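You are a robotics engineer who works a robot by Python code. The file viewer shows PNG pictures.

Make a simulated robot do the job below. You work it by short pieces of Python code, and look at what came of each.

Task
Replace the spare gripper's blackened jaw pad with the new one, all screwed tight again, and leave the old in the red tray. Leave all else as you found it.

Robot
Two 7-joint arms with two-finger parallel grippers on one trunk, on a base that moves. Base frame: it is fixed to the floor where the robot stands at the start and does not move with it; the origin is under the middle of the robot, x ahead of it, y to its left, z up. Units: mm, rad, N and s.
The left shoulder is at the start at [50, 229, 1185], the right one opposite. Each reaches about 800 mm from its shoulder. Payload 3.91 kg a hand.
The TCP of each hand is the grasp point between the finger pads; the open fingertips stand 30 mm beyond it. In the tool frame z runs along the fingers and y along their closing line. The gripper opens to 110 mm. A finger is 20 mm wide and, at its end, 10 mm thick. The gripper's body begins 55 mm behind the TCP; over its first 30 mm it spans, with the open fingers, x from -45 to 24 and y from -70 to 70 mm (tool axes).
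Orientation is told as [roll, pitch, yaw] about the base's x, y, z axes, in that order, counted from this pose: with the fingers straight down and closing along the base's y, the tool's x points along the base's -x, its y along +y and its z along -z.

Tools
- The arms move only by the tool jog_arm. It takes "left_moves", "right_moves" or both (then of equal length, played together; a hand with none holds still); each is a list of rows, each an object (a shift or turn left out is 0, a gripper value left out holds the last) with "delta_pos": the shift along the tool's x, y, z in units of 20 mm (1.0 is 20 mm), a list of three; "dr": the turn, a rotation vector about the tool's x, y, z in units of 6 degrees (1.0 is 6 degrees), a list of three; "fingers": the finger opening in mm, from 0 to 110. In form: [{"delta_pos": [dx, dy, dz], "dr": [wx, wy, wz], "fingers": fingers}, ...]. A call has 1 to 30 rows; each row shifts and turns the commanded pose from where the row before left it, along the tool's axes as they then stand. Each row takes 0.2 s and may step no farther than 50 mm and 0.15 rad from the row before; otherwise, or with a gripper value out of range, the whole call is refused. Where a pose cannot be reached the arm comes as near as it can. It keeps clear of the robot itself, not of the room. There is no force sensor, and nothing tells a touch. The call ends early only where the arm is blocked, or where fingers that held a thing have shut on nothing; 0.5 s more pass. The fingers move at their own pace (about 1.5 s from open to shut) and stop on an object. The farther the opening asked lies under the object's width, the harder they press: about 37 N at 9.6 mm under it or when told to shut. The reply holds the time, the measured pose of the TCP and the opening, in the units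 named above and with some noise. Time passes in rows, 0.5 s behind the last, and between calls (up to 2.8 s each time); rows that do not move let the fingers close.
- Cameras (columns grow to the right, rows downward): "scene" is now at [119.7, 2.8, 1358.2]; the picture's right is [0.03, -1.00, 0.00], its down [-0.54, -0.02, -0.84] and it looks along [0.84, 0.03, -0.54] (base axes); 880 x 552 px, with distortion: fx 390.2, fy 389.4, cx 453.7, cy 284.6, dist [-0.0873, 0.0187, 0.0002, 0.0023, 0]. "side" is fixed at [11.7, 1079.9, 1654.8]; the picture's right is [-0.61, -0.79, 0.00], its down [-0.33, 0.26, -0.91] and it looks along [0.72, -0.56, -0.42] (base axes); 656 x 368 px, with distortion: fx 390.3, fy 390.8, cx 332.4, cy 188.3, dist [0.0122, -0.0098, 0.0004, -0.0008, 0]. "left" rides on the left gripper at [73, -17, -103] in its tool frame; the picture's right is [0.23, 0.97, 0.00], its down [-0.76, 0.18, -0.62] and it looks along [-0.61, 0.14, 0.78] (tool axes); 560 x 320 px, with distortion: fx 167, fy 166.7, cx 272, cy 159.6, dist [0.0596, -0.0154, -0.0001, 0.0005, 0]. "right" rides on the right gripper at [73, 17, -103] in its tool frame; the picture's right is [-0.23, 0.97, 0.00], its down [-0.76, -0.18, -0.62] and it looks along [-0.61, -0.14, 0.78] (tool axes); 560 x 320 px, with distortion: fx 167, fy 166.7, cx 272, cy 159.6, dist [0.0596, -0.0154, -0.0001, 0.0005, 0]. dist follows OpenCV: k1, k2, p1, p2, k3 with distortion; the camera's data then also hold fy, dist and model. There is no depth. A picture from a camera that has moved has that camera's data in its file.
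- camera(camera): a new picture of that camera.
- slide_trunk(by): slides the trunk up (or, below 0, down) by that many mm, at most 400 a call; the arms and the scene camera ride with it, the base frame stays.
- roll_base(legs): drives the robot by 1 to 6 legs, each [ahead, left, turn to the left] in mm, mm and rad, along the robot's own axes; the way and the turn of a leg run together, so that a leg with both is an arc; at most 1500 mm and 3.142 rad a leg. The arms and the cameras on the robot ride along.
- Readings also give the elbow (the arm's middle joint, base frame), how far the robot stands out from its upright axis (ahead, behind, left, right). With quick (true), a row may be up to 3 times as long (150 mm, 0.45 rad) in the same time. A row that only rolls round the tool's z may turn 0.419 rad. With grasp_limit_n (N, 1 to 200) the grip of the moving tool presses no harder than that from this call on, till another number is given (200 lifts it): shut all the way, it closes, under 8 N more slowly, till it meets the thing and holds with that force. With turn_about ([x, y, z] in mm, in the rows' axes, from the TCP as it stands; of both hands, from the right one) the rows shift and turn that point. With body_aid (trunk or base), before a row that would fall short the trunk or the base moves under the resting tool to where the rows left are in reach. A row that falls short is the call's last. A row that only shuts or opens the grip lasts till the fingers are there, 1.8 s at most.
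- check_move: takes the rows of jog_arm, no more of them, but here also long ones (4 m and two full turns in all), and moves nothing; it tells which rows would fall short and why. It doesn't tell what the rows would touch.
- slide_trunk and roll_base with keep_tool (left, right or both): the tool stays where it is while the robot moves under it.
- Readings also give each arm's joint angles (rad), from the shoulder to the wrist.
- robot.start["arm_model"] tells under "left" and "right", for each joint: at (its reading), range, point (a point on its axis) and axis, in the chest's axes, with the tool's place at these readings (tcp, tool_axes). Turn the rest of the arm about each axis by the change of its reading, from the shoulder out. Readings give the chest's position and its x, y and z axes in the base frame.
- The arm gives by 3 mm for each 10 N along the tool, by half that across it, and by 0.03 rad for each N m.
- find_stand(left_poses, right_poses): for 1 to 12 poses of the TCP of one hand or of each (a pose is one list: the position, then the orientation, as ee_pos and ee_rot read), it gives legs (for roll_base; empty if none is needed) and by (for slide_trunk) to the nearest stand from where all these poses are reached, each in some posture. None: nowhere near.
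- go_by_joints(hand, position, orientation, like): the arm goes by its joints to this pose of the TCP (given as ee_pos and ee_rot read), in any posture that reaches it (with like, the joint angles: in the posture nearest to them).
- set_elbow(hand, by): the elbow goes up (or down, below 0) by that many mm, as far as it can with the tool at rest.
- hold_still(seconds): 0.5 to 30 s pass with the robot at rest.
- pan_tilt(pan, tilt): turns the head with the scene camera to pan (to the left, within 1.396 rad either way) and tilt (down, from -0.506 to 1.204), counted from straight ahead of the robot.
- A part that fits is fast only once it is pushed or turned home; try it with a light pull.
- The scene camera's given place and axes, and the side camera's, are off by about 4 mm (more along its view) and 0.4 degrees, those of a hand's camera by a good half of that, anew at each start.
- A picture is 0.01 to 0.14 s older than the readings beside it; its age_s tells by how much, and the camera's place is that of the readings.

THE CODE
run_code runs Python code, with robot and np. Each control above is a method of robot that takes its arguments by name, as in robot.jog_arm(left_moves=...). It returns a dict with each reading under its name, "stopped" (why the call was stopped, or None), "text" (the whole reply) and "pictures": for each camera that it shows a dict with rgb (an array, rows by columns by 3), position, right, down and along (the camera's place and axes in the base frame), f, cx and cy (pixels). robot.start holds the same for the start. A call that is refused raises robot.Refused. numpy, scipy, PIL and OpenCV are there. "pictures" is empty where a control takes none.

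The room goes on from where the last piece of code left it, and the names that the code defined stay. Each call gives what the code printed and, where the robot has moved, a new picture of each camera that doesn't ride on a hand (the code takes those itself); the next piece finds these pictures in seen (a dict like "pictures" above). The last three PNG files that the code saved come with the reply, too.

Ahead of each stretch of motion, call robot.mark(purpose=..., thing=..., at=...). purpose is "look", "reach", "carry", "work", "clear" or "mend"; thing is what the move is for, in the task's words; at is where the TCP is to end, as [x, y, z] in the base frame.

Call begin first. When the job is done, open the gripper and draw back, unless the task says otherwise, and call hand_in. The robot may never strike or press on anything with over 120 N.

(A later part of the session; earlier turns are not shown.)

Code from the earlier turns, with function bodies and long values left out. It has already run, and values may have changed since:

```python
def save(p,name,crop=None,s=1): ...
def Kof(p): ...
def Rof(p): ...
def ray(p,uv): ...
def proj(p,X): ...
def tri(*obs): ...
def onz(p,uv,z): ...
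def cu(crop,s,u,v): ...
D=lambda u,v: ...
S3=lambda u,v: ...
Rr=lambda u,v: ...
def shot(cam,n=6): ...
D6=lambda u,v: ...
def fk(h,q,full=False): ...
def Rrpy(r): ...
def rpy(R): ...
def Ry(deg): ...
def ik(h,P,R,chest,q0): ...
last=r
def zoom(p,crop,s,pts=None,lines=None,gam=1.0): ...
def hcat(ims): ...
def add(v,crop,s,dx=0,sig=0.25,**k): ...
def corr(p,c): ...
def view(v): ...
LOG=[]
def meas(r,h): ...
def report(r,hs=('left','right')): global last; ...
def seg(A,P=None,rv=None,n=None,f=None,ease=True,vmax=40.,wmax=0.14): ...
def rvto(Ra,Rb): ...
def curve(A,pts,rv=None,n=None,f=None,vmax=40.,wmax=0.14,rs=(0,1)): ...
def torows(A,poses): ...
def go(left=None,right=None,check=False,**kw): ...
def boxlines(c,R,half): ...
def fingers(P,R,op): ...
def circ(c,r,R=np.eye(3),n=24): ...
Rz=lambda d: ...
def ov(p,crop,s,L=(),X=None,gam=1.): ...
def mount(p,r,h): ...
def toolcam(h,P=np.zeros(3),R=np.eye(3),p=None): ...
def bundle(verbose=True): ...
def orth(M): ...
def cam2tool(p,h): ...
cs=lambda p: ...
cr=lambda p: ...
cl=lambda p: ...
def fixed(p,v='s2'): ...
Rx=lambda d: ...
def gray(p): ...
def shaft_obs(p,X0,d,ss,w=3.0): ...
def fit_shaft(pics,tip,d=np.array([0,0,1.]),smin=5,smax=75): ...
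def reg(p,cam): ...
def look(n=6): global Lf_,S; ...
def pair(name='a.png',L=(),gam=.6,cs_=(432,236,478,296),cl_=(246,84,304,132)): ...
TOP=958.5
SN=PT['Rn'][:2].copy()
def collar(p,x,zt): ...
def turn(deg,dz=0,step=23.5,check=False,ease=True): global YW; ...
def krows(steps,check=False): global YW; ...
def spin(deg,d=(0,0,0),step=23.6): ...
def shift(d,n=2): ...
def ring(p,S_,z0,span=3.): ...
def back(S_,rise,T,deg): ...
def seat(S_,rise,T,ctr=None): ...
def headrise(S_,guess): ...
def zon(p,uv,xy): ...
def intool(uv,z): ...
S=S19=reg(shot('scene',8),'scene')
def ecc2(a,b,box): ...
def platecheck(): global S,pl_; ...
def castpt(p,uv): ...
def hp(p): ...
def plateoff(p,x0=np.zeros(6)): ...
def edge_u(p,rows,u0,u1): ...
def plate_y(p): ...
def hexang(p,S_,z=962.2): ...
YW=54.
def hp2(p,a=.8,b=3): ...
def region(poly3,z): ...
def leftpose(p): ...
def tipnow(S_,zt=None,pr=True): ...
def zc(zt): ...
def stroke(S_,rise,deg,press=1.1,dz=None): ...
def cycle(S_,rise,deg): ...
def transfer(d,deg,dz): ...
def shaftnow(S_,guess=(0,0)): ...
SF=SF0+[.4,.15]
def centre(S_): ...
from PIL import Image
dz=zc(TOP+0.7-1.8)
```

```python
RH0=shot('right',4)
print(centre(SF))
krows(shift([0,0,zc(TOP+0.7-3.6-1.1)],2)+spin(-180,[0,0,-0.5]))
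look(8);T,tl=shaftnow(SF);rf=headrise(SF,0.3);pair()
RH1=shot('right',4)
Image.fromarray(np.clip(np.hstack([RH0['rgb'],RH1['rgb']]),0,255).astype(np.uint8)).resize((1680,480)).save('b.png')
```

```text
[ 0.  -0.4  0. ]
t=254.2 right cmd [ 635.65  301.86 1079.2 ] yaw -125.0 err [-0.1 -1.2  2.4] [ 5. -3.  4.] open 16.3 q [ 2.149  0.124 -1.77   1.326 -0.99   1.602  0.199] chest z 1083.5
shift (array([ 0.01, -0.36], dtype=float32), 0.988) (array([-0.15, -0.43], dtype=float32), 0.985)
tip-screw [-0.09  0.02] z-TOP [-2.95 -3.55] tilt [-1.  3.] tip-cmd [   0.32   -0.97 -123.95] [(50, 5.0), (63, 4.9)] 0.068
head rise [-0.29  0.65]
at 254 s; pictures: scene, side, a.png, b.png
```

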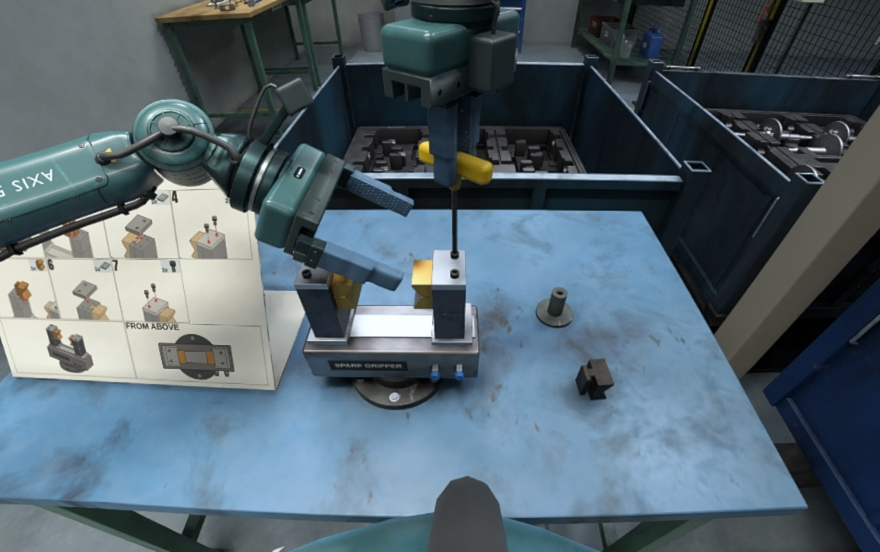

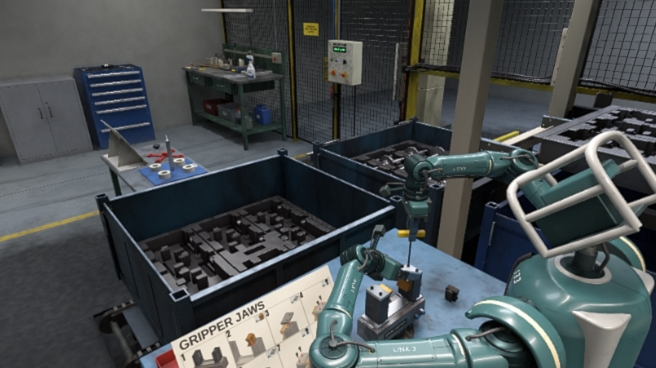

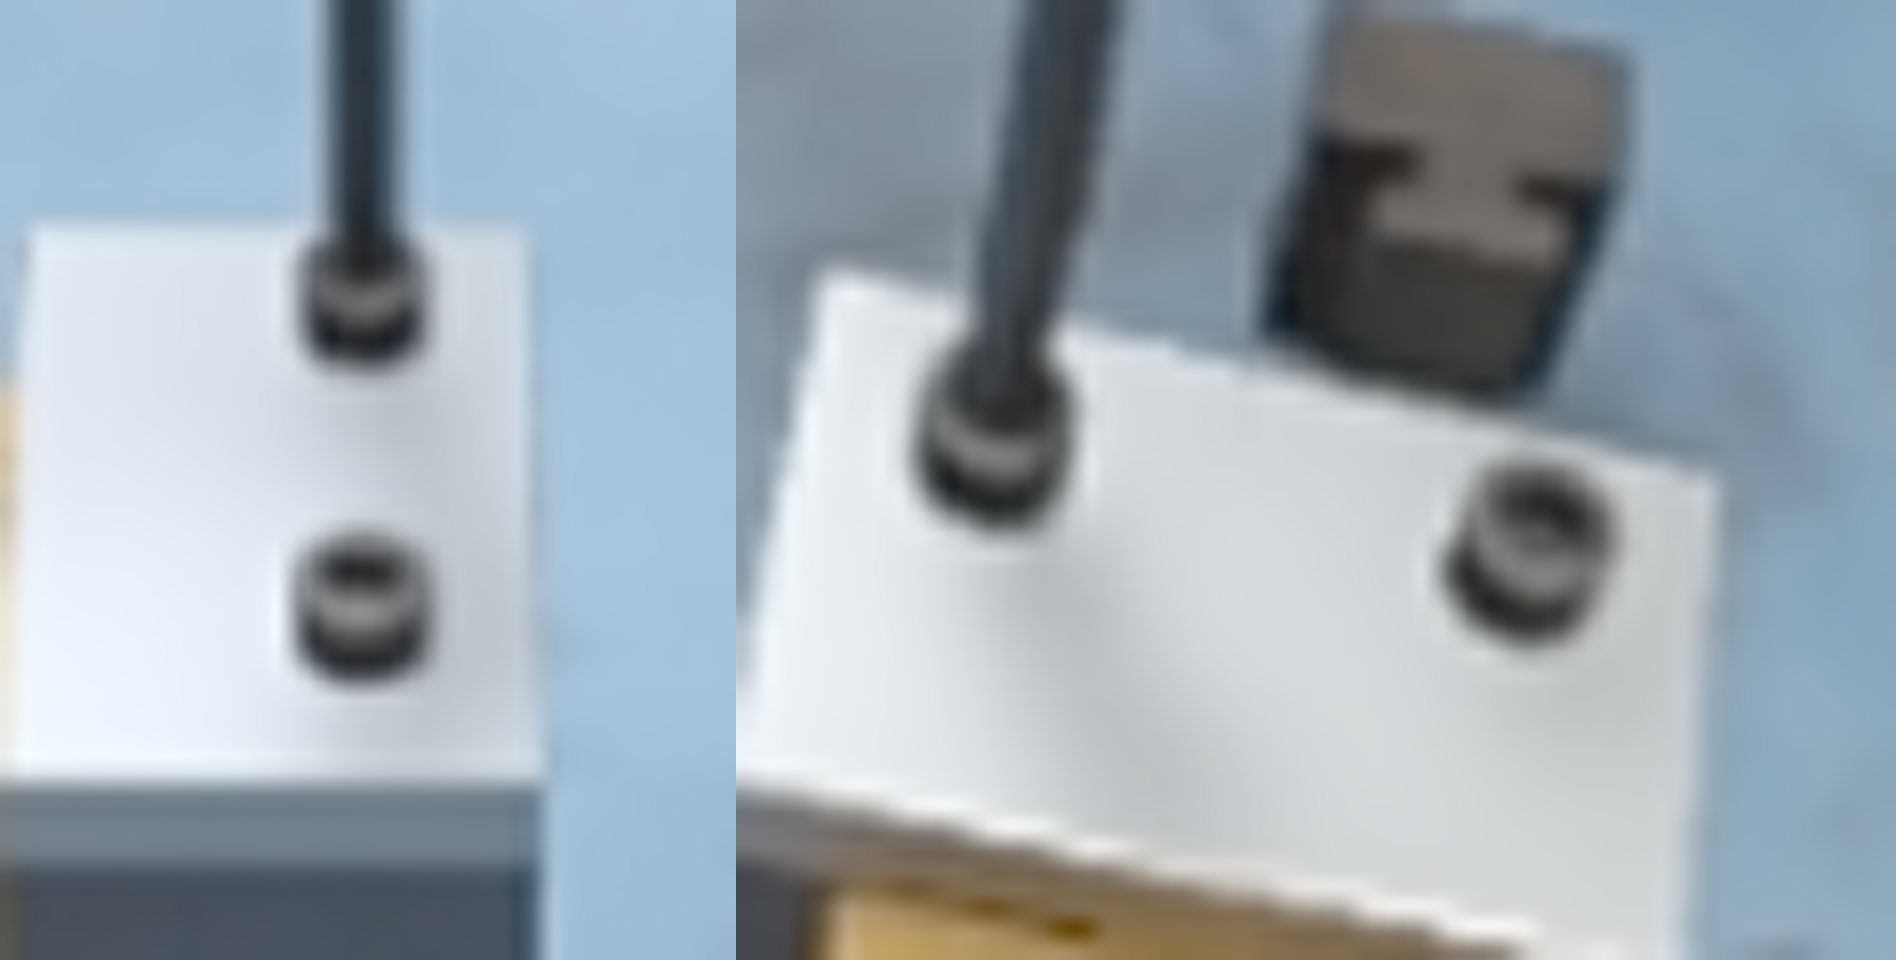

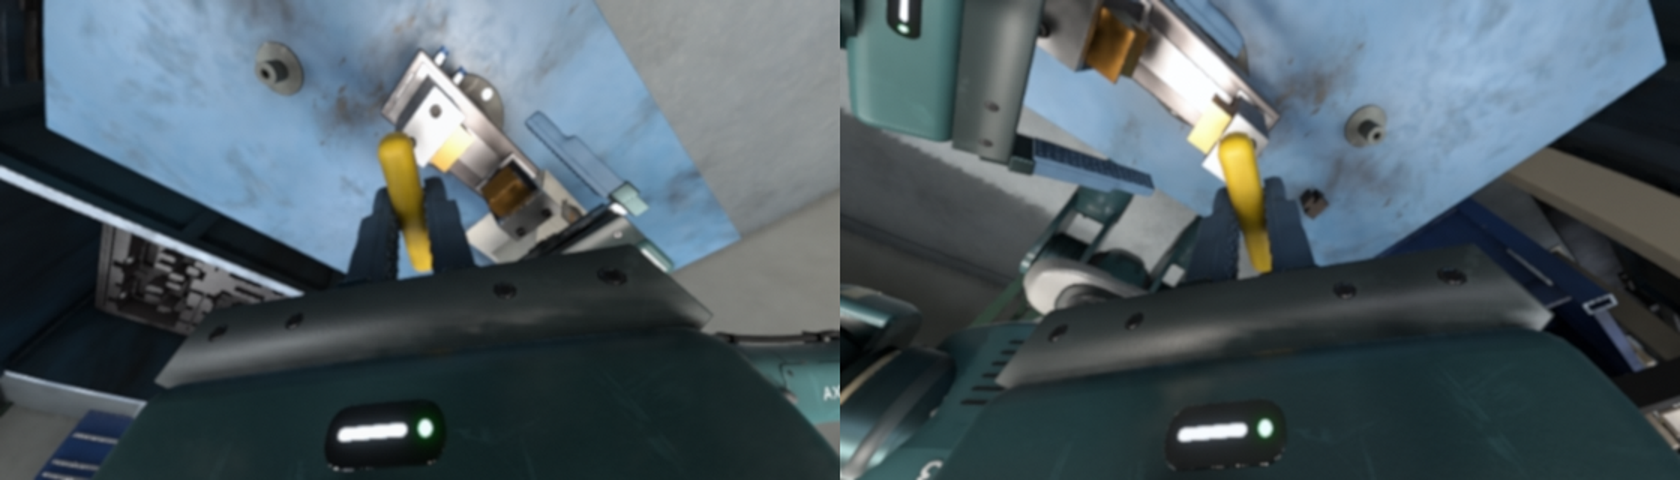

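```python
def handle_u(p):
    a=p['rgb'].astype(float)[88:112,235:305]
    m=np.clip(((a[...,0]+a[...,1])/2-a[...,2]-50)/60,0,1)*(a[...,2]<110)
    return (m.sum(0)@np.arange(235,305))/m.sum(), m.sum()
print(handle_u(RH0),handle_u(RH1))
U0=handle_u(RH1)[0]
def nip(deg,n=2):
    r=krows([(np.array([0,0,deg/360/n]),deg/n)]*n)
    lag=LOG[-1][4][2];op=r['right_opening'];u=handle_u(shot('right',3))
    print('   YW',round(YW,1),'lag',round(lag,1),'open',op,'handle',round(u[0]-U0,2),round(u[1]))
    return lag,op,u[0]-U0
for k in range(8):
    lag,op,du=nip(-20 if k else -30)
    if lag>11 or op>16.6: break
look(8);T,tl=shaftnow(SF);rf=headrise(SF,0.0);pair()
RH2=shot('right',4)
Image.fromarray(np.clip(np.hstack([RH1['rgb'][60:200,200:360],RH2['rgb'][60:200,200:360]]),0,255).astype(np.uint8)).resize((1600,700),Image.BICUBIC).save('b.png')
```

```text
(np.float64(264.17789996827753), np.float64(394.04166666666663)) (np.float64(264.36029795606953), np.float64(415.05))
t=255.0 right cmd [ 635.9   302.01 1079.12] yaw -155.0 err [ 0.2 -0.2  2.9] [ 3. -3.  0.] open 16.3 q [ 2.192  0.112 -1.836  1.321 -0.932  1.566  0.696] chest z 1083.6
   YW -155.0 lag 0.3 open 16.3 handle -0.25 440
t=255.8 right cmd [ 636.1   302.03 1079.06] yaw -175.0 err [ 0.  -0.4  2.9] [ 1. -3.  3.] open 16.3 q [ 2.225  0.103 -1.883  1.321 -0.887  1.539  1.023] chest z 1083.5
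   YW -175.0 lag 3.3 open 16.3 handle -0.22 423
t=256.6 right cmd [ 636.29  301.98 1079.01] yaw 165.0 err [ 0.3 -1.3  3. ] [ 4. -7.  6.] open 16.3 q [ 2.272  0.089 -1.955  1.33  -0.824  1.492  1.335] chest z 1083.9
   YW -195.0 lag 6.2 open 16.3 handle -0.41 433
t=257.3 right cmd [ 636.45  301.87 1078.95] yaw 145.0 err [ 0.3 -1.2  3.1] [ 6. -2.  8.] open 16.4 q [ 2.306  0.073 -2.007  1.326 -0.768  1.468  1.651] chest z 1083.8
   YW -215.0 lag 8.3 open 16.4 handle -1.26 412
t=258.0 right cmd [ 636.56  301.72 1078.89] yaw 125.0 err [-0.1 -0.8  3. ] [ 3. -4. 15.] open 16.3 q [ 2.346  0.054 -2.065  1.328 -0.714  1.436  1.965] chest z 1083.9
   YW -235.0 lag 15.3 open 16.3 handle -2.63 427
shift (array([-0.15, -0.07], dtype=float32), 0.998) (array([-0.15, -0.22], dtype=float32), 0.987)
tip-screw [-0.18  0.11] z-TOP [-3.71 -3.71] tilt [ 3. -1.] tip-cmd [  -0.69   -0.74 -124.1 ] [(50, 5.02), (63, 4.81)] 0.058
head rise [-0.81  0.46]
at 258 s; pictures: scene, side, a.png, b.png
```

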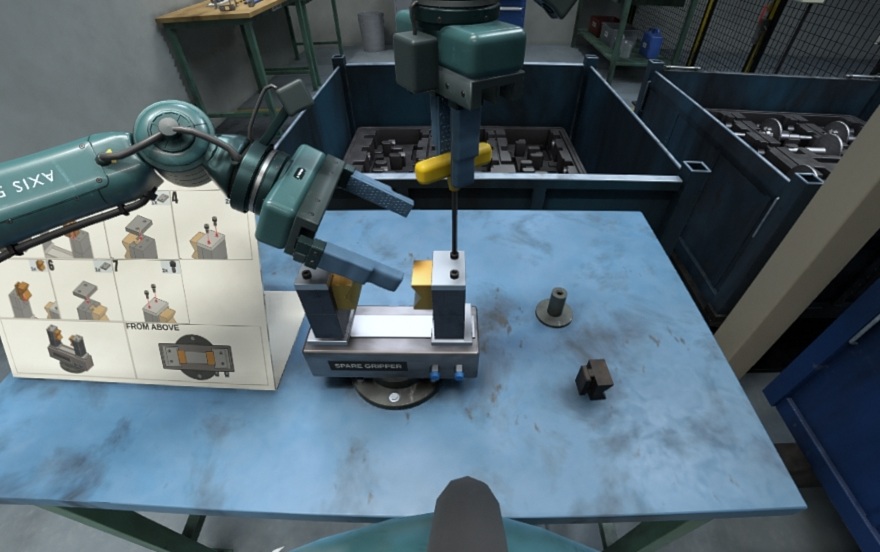

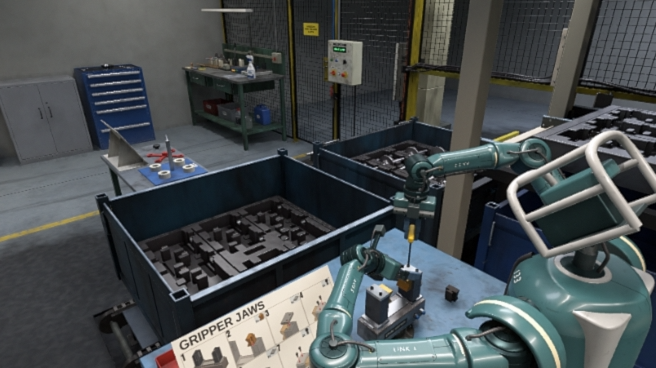

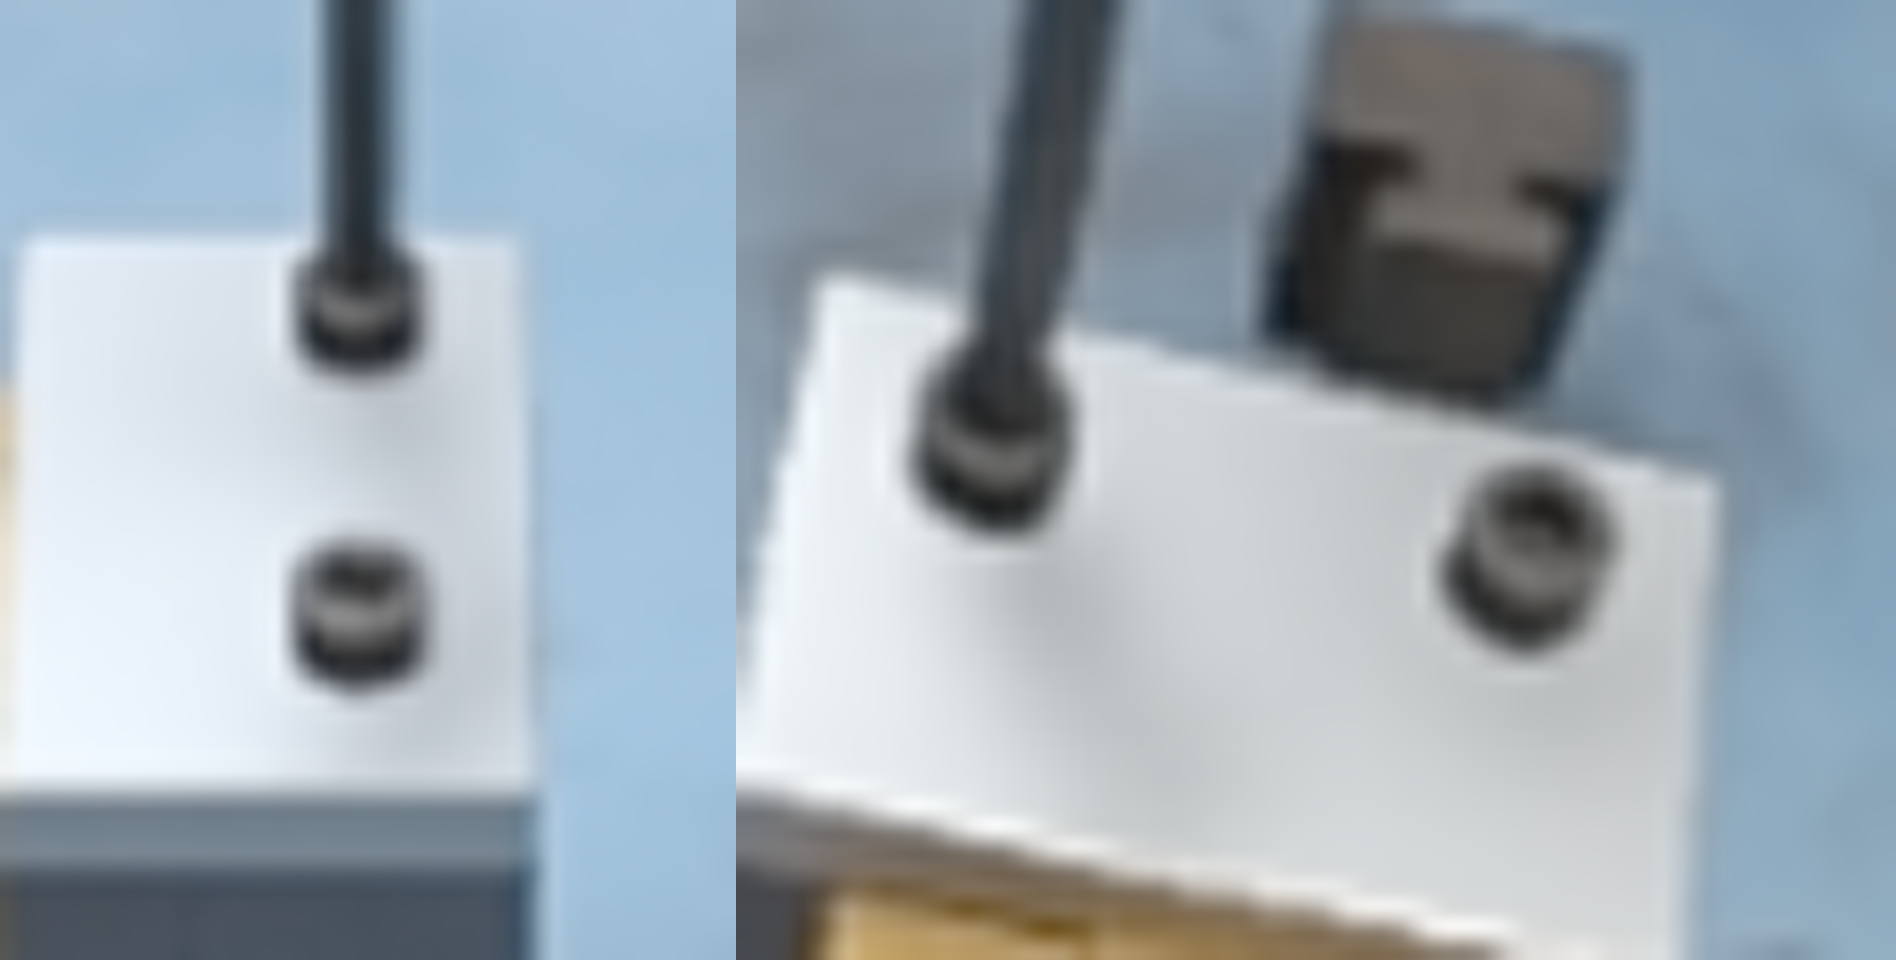

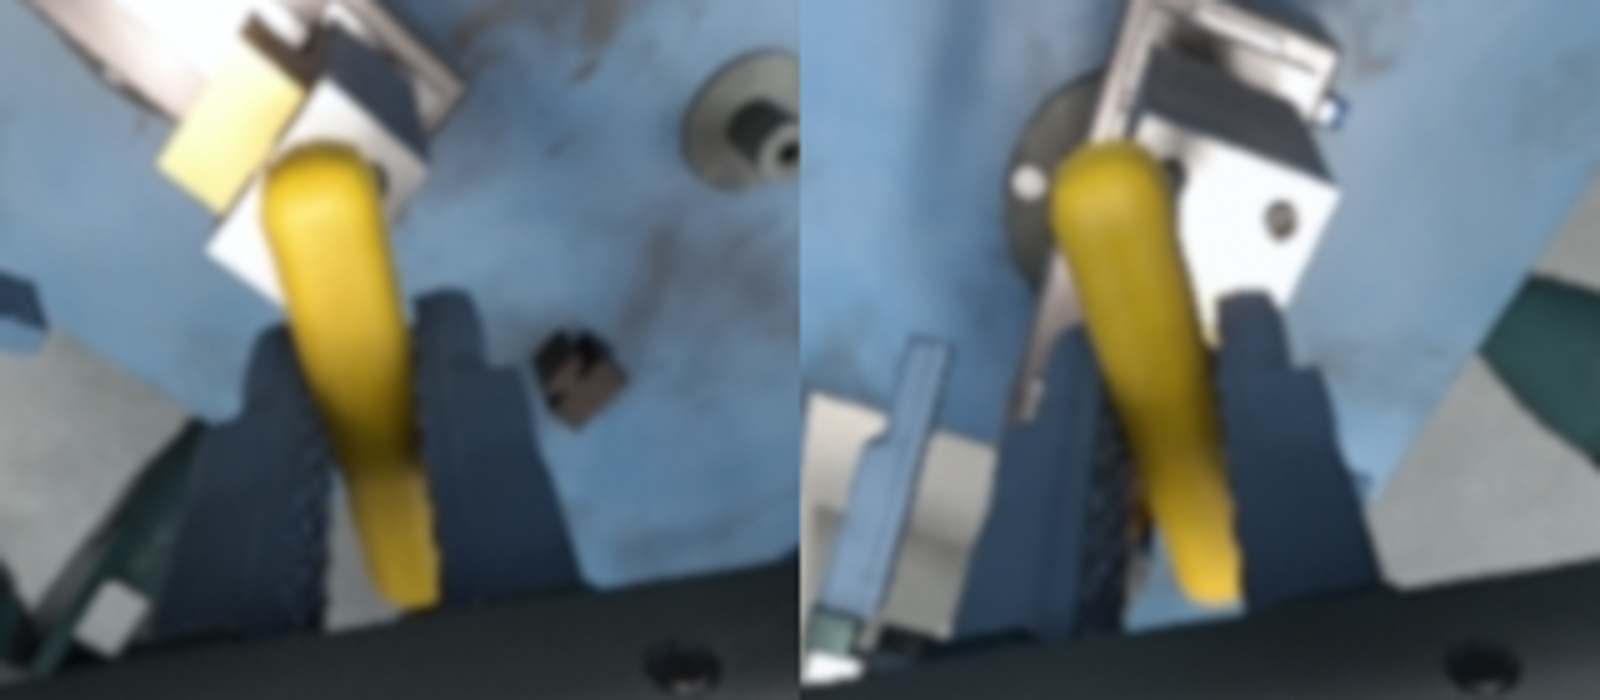

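```python
for k in range(4):
    lag,op,du=nip(-8,1)
    if op>16.7 or du<-7 or lag>30: break
RH2=shot('right',4)
Image.fromarray(np.clip(np.hstack([RH1['rgb'][60:200,200:360],RH2['rgb'][60:200,200:360]]),0,255).astype(np.uint8)).resize((1600,700),Image.BICUBIC).save('b.png')
```

```text
t=258.6 right cmd [ 636.59  301.64 1078.87] yaw 117.0 err [-0.1 -0.7  3. ] [ 1. -2. 18.] open 16.4 q [ 2.36   0.045 -2.087  1.326 -0.688  1.429  2.087] chest z 1083.9
   YW -243.0 lag 18.0 open 16.4 handle -3.41 417
t=259.2 right cmd [ 636.61  301.57 1078.85] yaw 109.0 err [-0.  -0.6  3.1] [ 3. -2. 24.] open 16.4 q [ 2.382  0.03  -2.128  1.326 -0.648  1.408  2.197] chest z 1085.6
   YW -251.0 lag 23.6 open 16.4 handle -3.67 406
t=259.8 right cmd [ 636.62  301.49 1078.83] yaw 101.0 err [-0.  -0.5  3.1] [ 3. -4. 24.] open 16.6 q [ 2.4    0.021 -2.152  1.328 -0.621  1.395  2.323] chest z 1085.6
   YW -259.0 lag 24.2 open 16.6 handle -4.15 395
t=260.3 right cmd [ 636.62  301.41 1078.81] yaw 93.0 err [-0.  -0.4  3.1] [ 0. -4. 27.] open 16.7 q [ 2.414  0.01  -2.176  1.328 -0.597  1.384  2.442] chest z 1085.6
   YW -267.0 lag 26.8 open 16.7 handle -4.75 385
at 260 s; pictures: scene, side, b.png
```

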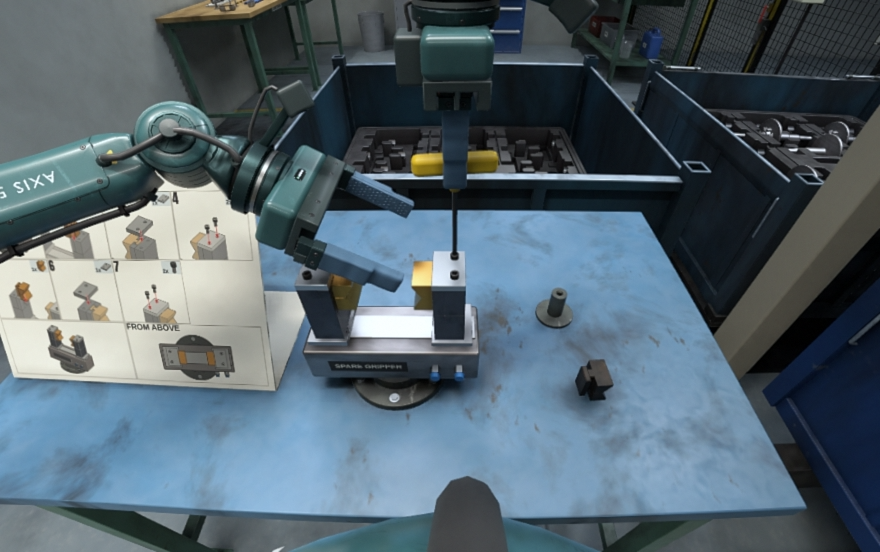

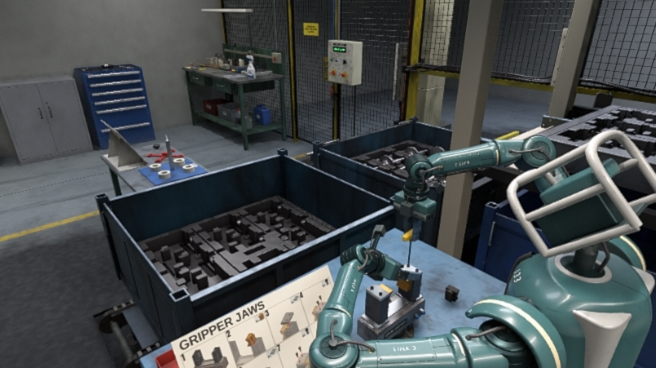

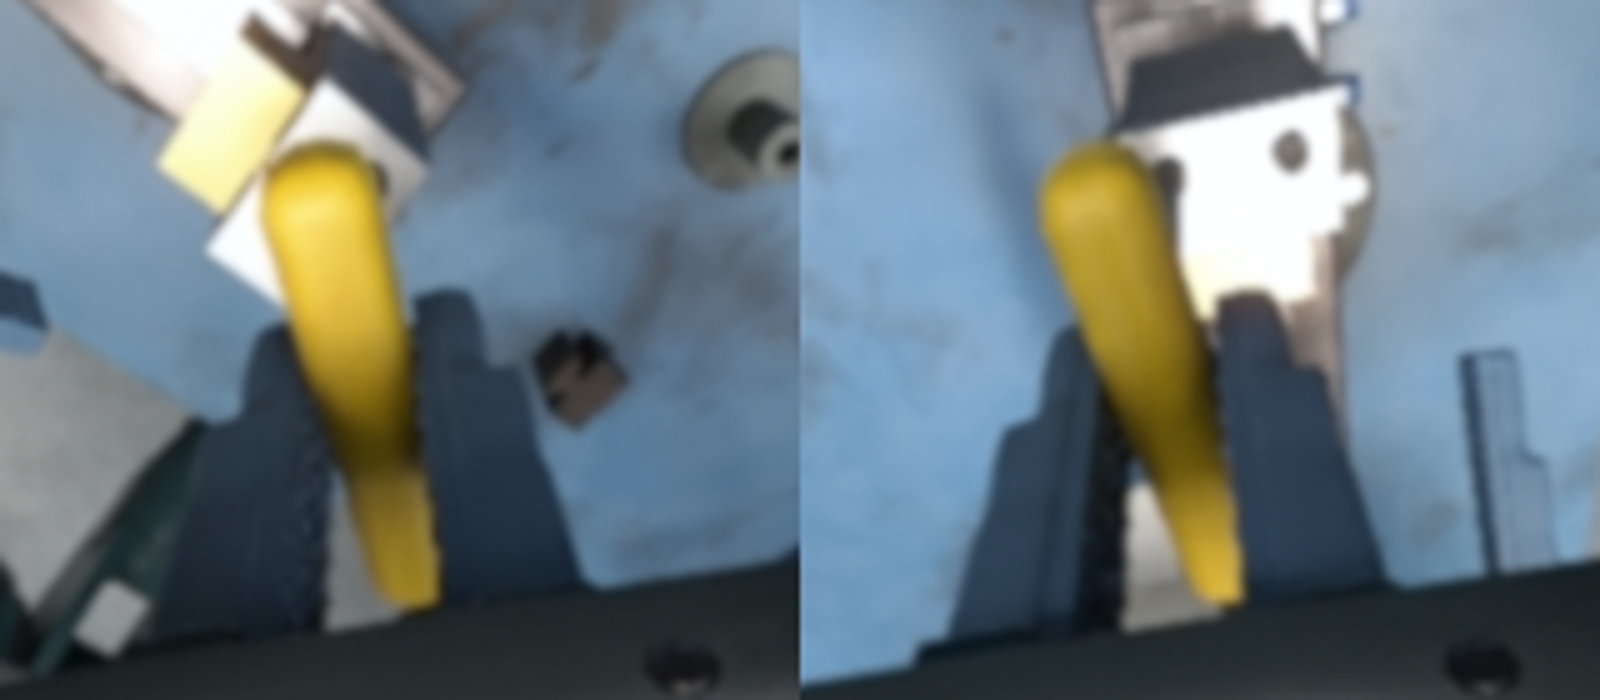

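```python
prev=du
for k in range(4):
    lag,op,du=nip(-7,1)
    if du-prev<-2.2 or op>17.8 or lag>42: break
    prev=du
RH2=shot('right',4)
Image.fromarray(np.clip(np.hstack([RH1['rgb'][60:200,200:360],RH2['rgb'][60:200,200:360]]),0,255).astype(np.uint8)).resize((1600,700),Image.BICUBIC).save('b.png')
```

```text
t=260.8 right cmd [ 636.61  301.34 1078.79] yaw 86.0 err [-0.  -0.3  3. ] [ 4. -5. 30.] open 16.8 q [ 2.429  0.002 -2.199  1.332 -0.572  1.372  2.548] chest z 1085.6
   YW -274.0 lag 30.0 open 16.8 handle -5.08 381
t=261.3 right cmd [ 636.59  301.27 1078.77] yaw 79.0 err [ 0.1 -0.4  3. ] [ 3. -2. 34.] open 17.1 q [ 2.44  -0.009 -2.222  1.328 -0.545  1.365  2.649] chest z 1085.6
   YW -281.0 lag 34.2 open 17.1 handle -5.79 361
t=261.9 right cmd [ 636.56  301.21 1078.75] yaw 72.0 err [ 0.  -0.3  3.1] [ 5. -5. 37.] open 17.5 q [ 2.456 -0.017 -2.243  1.333 -0.522  1.351  2.752] chest z 1085.6
   YW -288.0 lag 37.4 open 17.5 handle -6.25 355
t=262.4 right cmd [ 636.53  301.15 1078.73] yaw 65.0 err [ 0.2 -0.4  3. ] [ 7. -6. 40.] open 17.8 q [ 2.47  -0.028 -2.267  1.333 -0.494  1.342  2.855] chest z 1085.6
   YW -295.0 lag 39.5 open 17.8 handle -7.0 327
at 262 s; pictures: scene, side, b.png
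```

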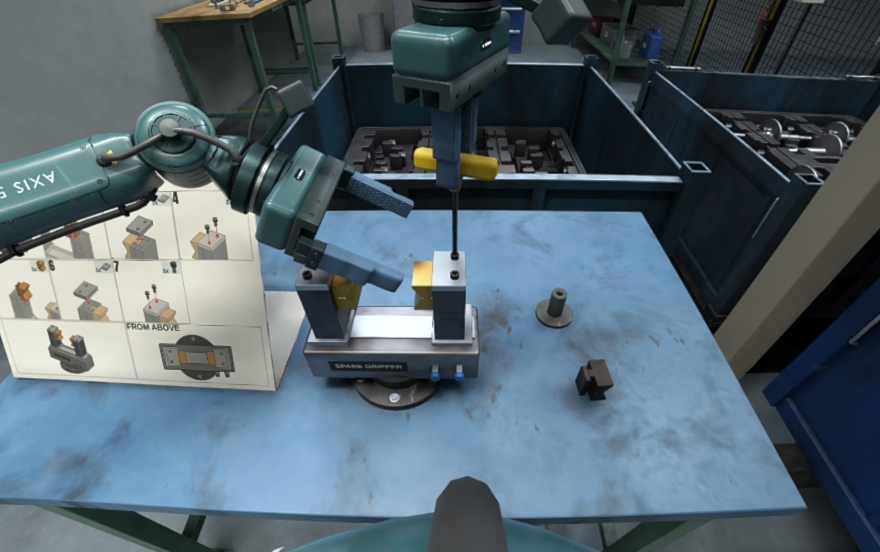

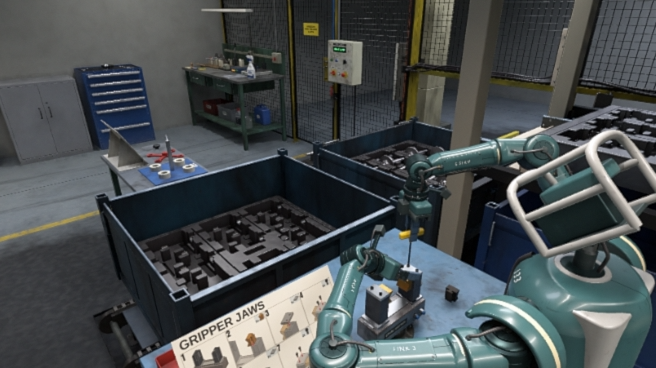

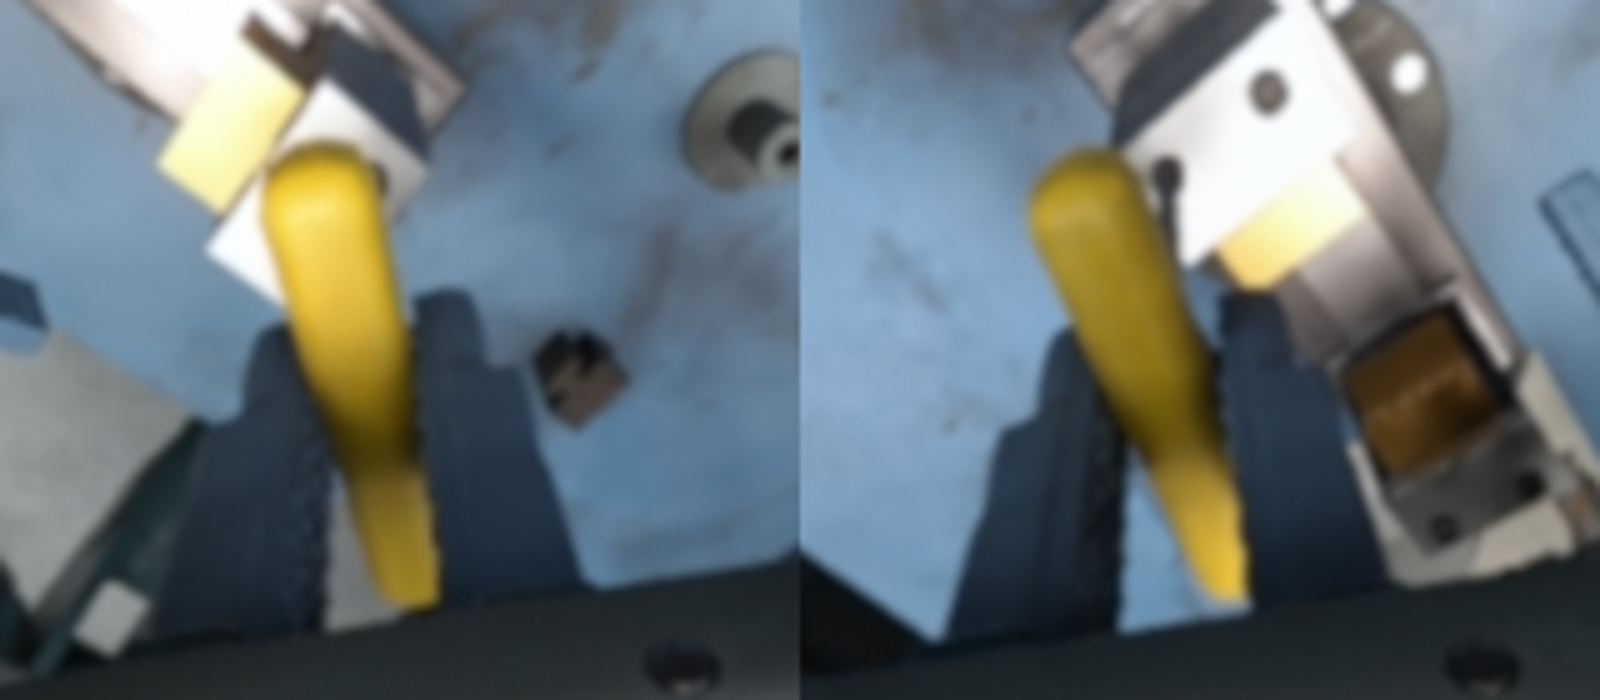

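```python
for i,(h,P,R,e,er) in enumerate(LOG):
    if h=='right' and P[2]>1070 and i<75: print(i,P.round(2),'%.1f'%np.degrees(rpy(R)[2]),e.round(1),er.round(0))
look(16);T,tl=shaftnow(SF);rf=headrise(SF,0.0);pair()
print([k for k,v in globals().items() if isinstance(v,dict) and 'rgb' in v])
```

```text
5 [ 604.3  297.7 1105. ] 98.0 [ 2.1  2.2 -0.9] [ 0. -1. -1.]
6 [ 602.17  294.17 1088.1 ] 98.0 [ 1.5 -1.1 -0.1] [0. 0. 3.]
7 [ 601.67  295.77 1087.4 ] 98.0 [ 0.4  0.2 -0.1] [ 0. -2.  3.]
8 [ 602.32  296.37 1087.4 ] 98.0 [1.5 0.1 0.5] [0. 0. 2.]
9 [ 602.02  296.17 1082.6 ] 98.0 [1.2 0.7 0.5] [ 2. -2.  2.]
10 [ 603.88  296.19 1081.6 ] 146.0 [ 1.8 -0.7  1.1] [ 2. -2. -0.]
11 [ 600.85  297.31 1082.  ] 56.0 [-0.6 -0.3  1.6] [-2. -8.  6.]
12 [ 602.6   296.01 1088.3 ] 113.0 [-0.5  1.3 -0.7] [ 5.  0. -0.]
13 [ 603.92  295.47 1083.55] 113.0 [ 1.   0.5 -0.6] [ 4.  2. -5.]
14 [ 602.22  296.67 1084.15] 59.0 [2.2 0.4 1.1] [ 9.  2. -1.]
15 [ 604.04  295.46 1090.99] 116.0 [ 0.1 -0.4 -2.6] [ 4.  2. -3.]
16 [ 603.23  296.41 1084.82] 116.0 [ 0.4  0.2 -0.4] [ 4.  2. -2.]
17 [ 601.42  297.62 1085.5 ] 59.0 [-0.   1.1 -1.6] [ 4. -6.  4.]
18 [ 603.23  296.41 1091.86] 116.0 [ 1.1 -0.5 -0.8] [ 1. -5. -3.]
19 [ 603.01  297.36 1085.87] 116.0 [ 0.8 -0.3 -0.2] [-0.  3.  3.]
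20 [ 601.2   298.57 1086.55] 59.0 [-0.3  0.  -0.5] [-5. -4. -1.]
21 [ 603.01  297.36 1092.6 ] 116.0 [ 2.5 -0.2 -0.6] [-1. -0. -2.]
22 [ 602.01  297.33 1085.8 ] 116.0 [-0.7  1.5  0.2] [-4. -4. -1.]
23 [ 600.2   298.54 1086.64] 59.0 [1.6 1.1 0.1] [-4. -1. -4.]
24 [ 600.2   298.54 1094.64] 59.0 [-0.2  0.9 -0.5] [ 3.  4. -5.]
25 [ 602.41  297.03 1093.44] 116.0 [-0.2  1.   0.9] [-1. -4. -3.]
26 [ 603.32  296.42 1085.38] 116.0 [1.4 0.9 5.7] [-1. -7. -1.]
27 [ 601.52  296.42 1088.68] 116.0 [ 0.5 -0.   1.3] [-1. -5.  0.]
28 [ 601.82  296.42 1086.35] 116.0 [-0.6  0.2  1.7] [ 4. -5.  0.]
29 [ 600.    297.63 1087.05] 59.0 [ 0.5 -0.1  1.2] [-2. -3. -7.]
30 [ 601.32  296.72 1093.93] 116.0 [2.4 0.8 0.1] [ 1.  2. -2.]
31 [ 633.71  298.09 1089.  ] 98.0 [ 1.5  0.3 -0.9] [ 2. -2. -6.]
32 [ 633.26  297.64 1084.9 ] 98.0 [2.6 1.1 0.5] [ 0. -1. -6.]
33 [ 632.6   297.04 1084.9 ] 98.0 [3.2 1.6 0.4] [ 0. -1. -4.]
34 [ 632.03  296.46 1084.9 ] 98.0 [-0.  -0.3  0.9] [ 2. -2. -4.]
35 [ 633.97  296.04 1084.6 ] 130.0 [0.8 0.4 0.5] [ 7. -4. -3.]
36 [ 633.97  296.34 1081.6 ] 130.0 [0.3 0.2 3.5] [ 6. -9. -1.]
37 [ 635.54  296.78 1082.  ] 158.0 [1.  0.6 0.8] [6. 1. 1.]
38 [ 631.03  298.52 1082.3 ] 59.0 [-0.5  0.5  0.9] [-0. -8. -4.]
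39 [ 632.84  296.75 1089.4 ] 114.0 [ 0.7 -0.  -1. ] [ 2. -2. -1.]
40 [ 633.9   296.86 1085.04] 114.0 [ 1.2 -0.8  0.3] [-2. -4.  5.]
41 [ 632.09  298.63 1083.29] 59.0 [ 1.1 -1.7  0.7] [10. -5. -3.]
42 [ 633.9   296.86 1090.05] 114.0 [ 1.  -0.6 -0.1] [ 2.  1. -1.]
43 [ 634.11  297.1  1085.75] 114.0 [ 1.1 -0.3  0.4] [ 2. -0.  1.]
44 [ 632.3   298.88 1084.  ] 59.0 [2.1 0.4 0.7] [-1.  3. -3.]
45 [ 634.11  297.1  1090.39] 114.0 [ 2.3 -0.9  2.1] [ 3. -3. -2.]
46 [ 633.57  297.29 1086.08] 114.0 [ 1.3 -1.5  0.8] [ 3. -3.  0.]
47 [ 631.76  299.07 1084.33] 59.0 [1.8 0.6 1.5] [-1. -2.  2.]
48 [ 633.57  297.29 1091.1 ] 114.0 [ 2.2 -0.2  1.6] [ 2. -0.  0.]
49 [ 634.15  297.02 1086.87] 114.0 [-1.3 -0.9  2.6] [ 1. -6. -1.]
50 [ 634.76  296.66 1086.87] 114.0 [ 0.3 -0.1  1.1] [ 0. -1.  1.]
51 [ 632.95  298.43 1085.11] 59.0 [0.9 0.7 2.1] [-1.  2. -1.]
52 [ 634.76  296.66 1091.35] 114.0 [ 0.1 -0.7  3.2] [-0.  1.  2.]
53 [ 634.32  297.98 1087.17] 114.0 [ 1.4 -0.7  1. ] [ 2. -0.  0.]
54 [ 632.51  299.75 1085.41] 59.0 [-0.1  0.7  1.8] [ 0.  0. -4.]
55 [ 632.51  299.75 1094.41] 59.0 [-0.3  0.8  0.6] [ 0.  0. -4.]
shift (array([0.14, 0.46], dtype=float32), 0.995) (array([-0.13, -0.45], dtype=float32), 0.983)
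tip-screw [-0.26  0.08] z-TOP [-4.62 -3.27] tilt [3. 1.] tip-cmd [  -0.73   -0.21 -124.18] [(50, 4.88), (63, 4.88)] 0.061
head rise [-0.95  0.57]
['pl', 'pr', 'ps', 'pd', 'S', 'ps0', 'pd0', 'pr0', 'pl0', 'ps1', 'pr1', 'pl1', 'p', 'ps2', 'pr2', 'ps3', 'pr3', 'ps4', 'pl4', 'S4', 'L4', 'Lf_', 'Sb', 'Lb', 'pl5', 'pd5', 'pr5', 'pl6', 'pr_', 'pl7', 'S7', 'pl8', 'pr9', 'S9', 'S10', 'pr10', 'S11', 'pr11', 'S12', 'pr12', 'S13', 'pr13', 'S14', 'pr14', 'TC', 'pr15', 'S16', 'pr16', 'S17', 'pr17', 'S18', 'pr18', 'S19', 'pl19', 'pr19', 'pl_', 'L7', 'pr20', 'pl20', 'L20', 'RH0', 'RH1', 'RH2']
at 262 s; pictures: a.png
```

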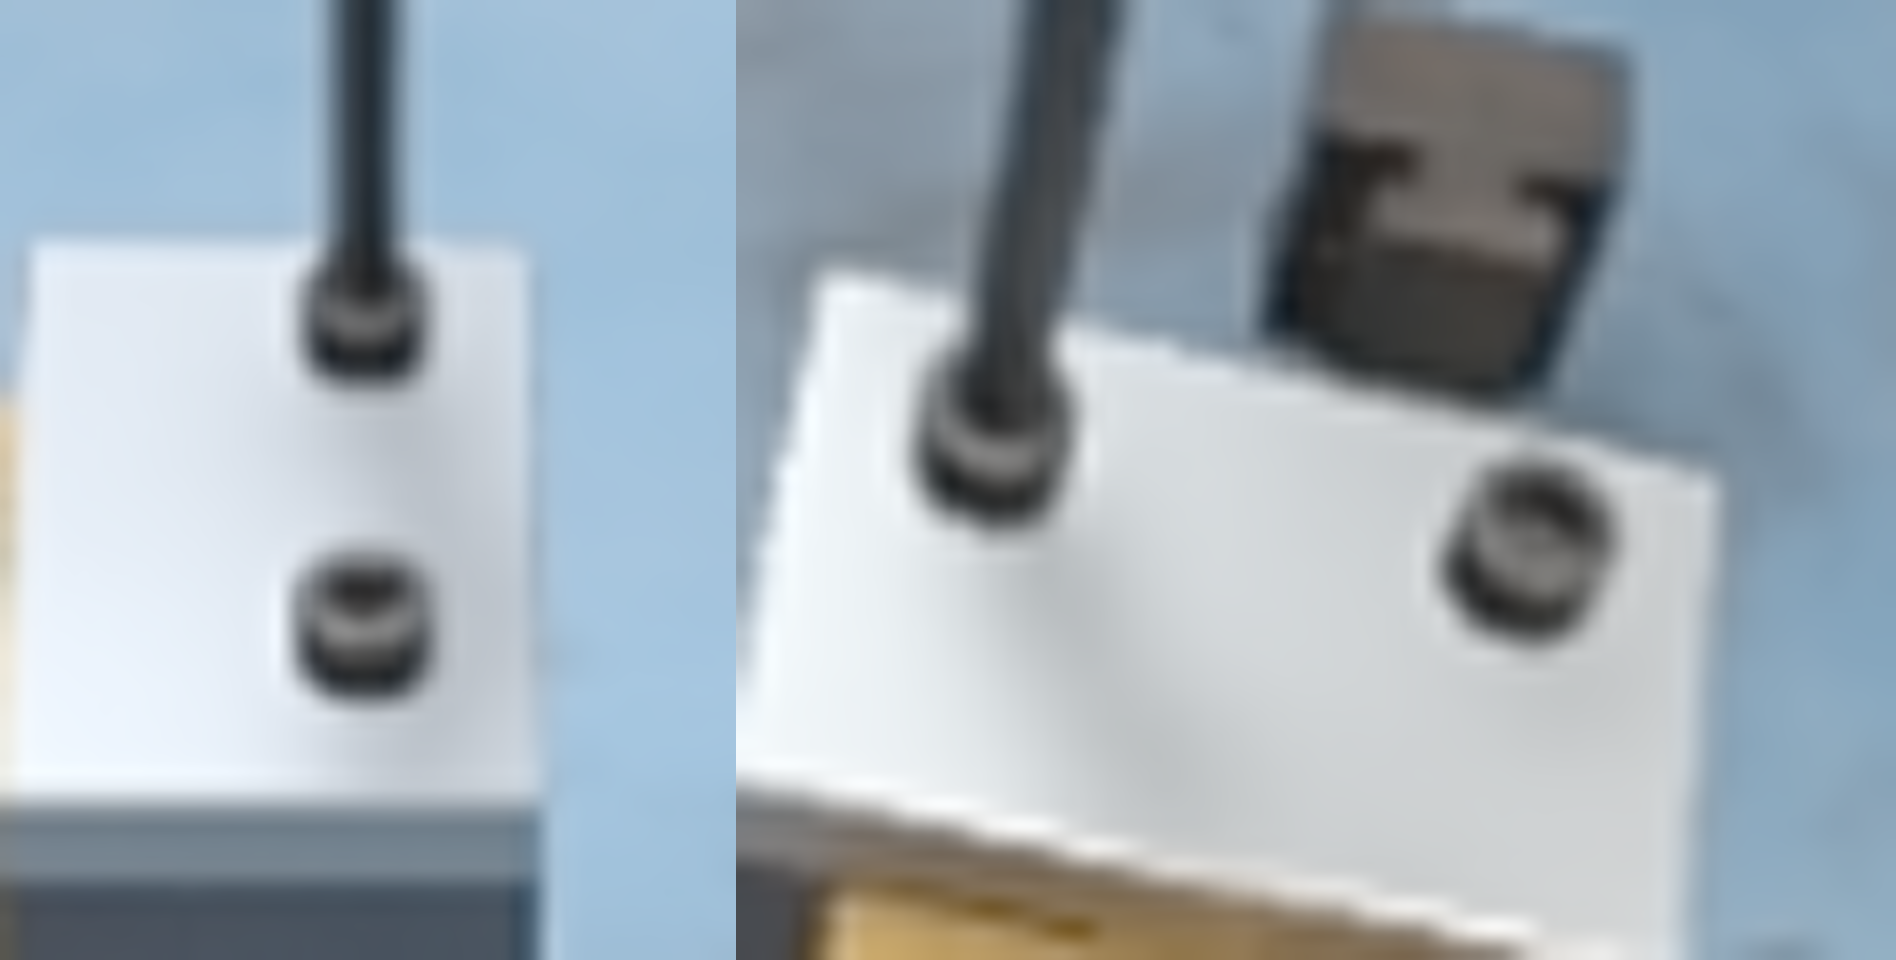

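```python
robot.mark(purpose='work',thing='near screw of the jaw pad (tighten)',at=[604.3,299.0,1079.5])
d=centre(SN)+np.array([0,0.3,0]);dz=zc(TOP+0.9+3.2);print(d,dz)
krows([(np.zeros(3),6),(np.zeros(3),6)]+transfer(d,338,dz))
look(8);T,tl=shaftnow(SN);rn=headrise(SN,0.8);rf=headrise(SF,0);pair()
print(handle_u(shot('right',3))[0]-U0)
```

```text
[-32.157  -2.179   0.   ] 9.07222222222208
t=267.3 right cmd [ 604.31  298.9  1087.8 ] yaw 55.0 err [-0.7 -0.7 -0.1] [ 2. -0. -7.] open 15.9 q [ 1.918  0.171 -1.391  1.459 -1.246  1.834 -2.724] chest z 1084.2
shift (array([-0.02,  0.16], dtype=float32), 0.997) (array([-0.06, -0.34], dtype=float32), 0.996)
tip-screw [-0.72 -0.98] z-TOP [3.1 4.1] tilt [ 6. -2.] tip-cmd [  -1.13   -1.09 -125.7 ] [(53, 5.14), (54, 4.84)] 0.066
head rise [0.56 1.45]
head rise [-0.51  1.01]
-2.7742172817769415
at 267 s; pictures: scene, side, a.png
```

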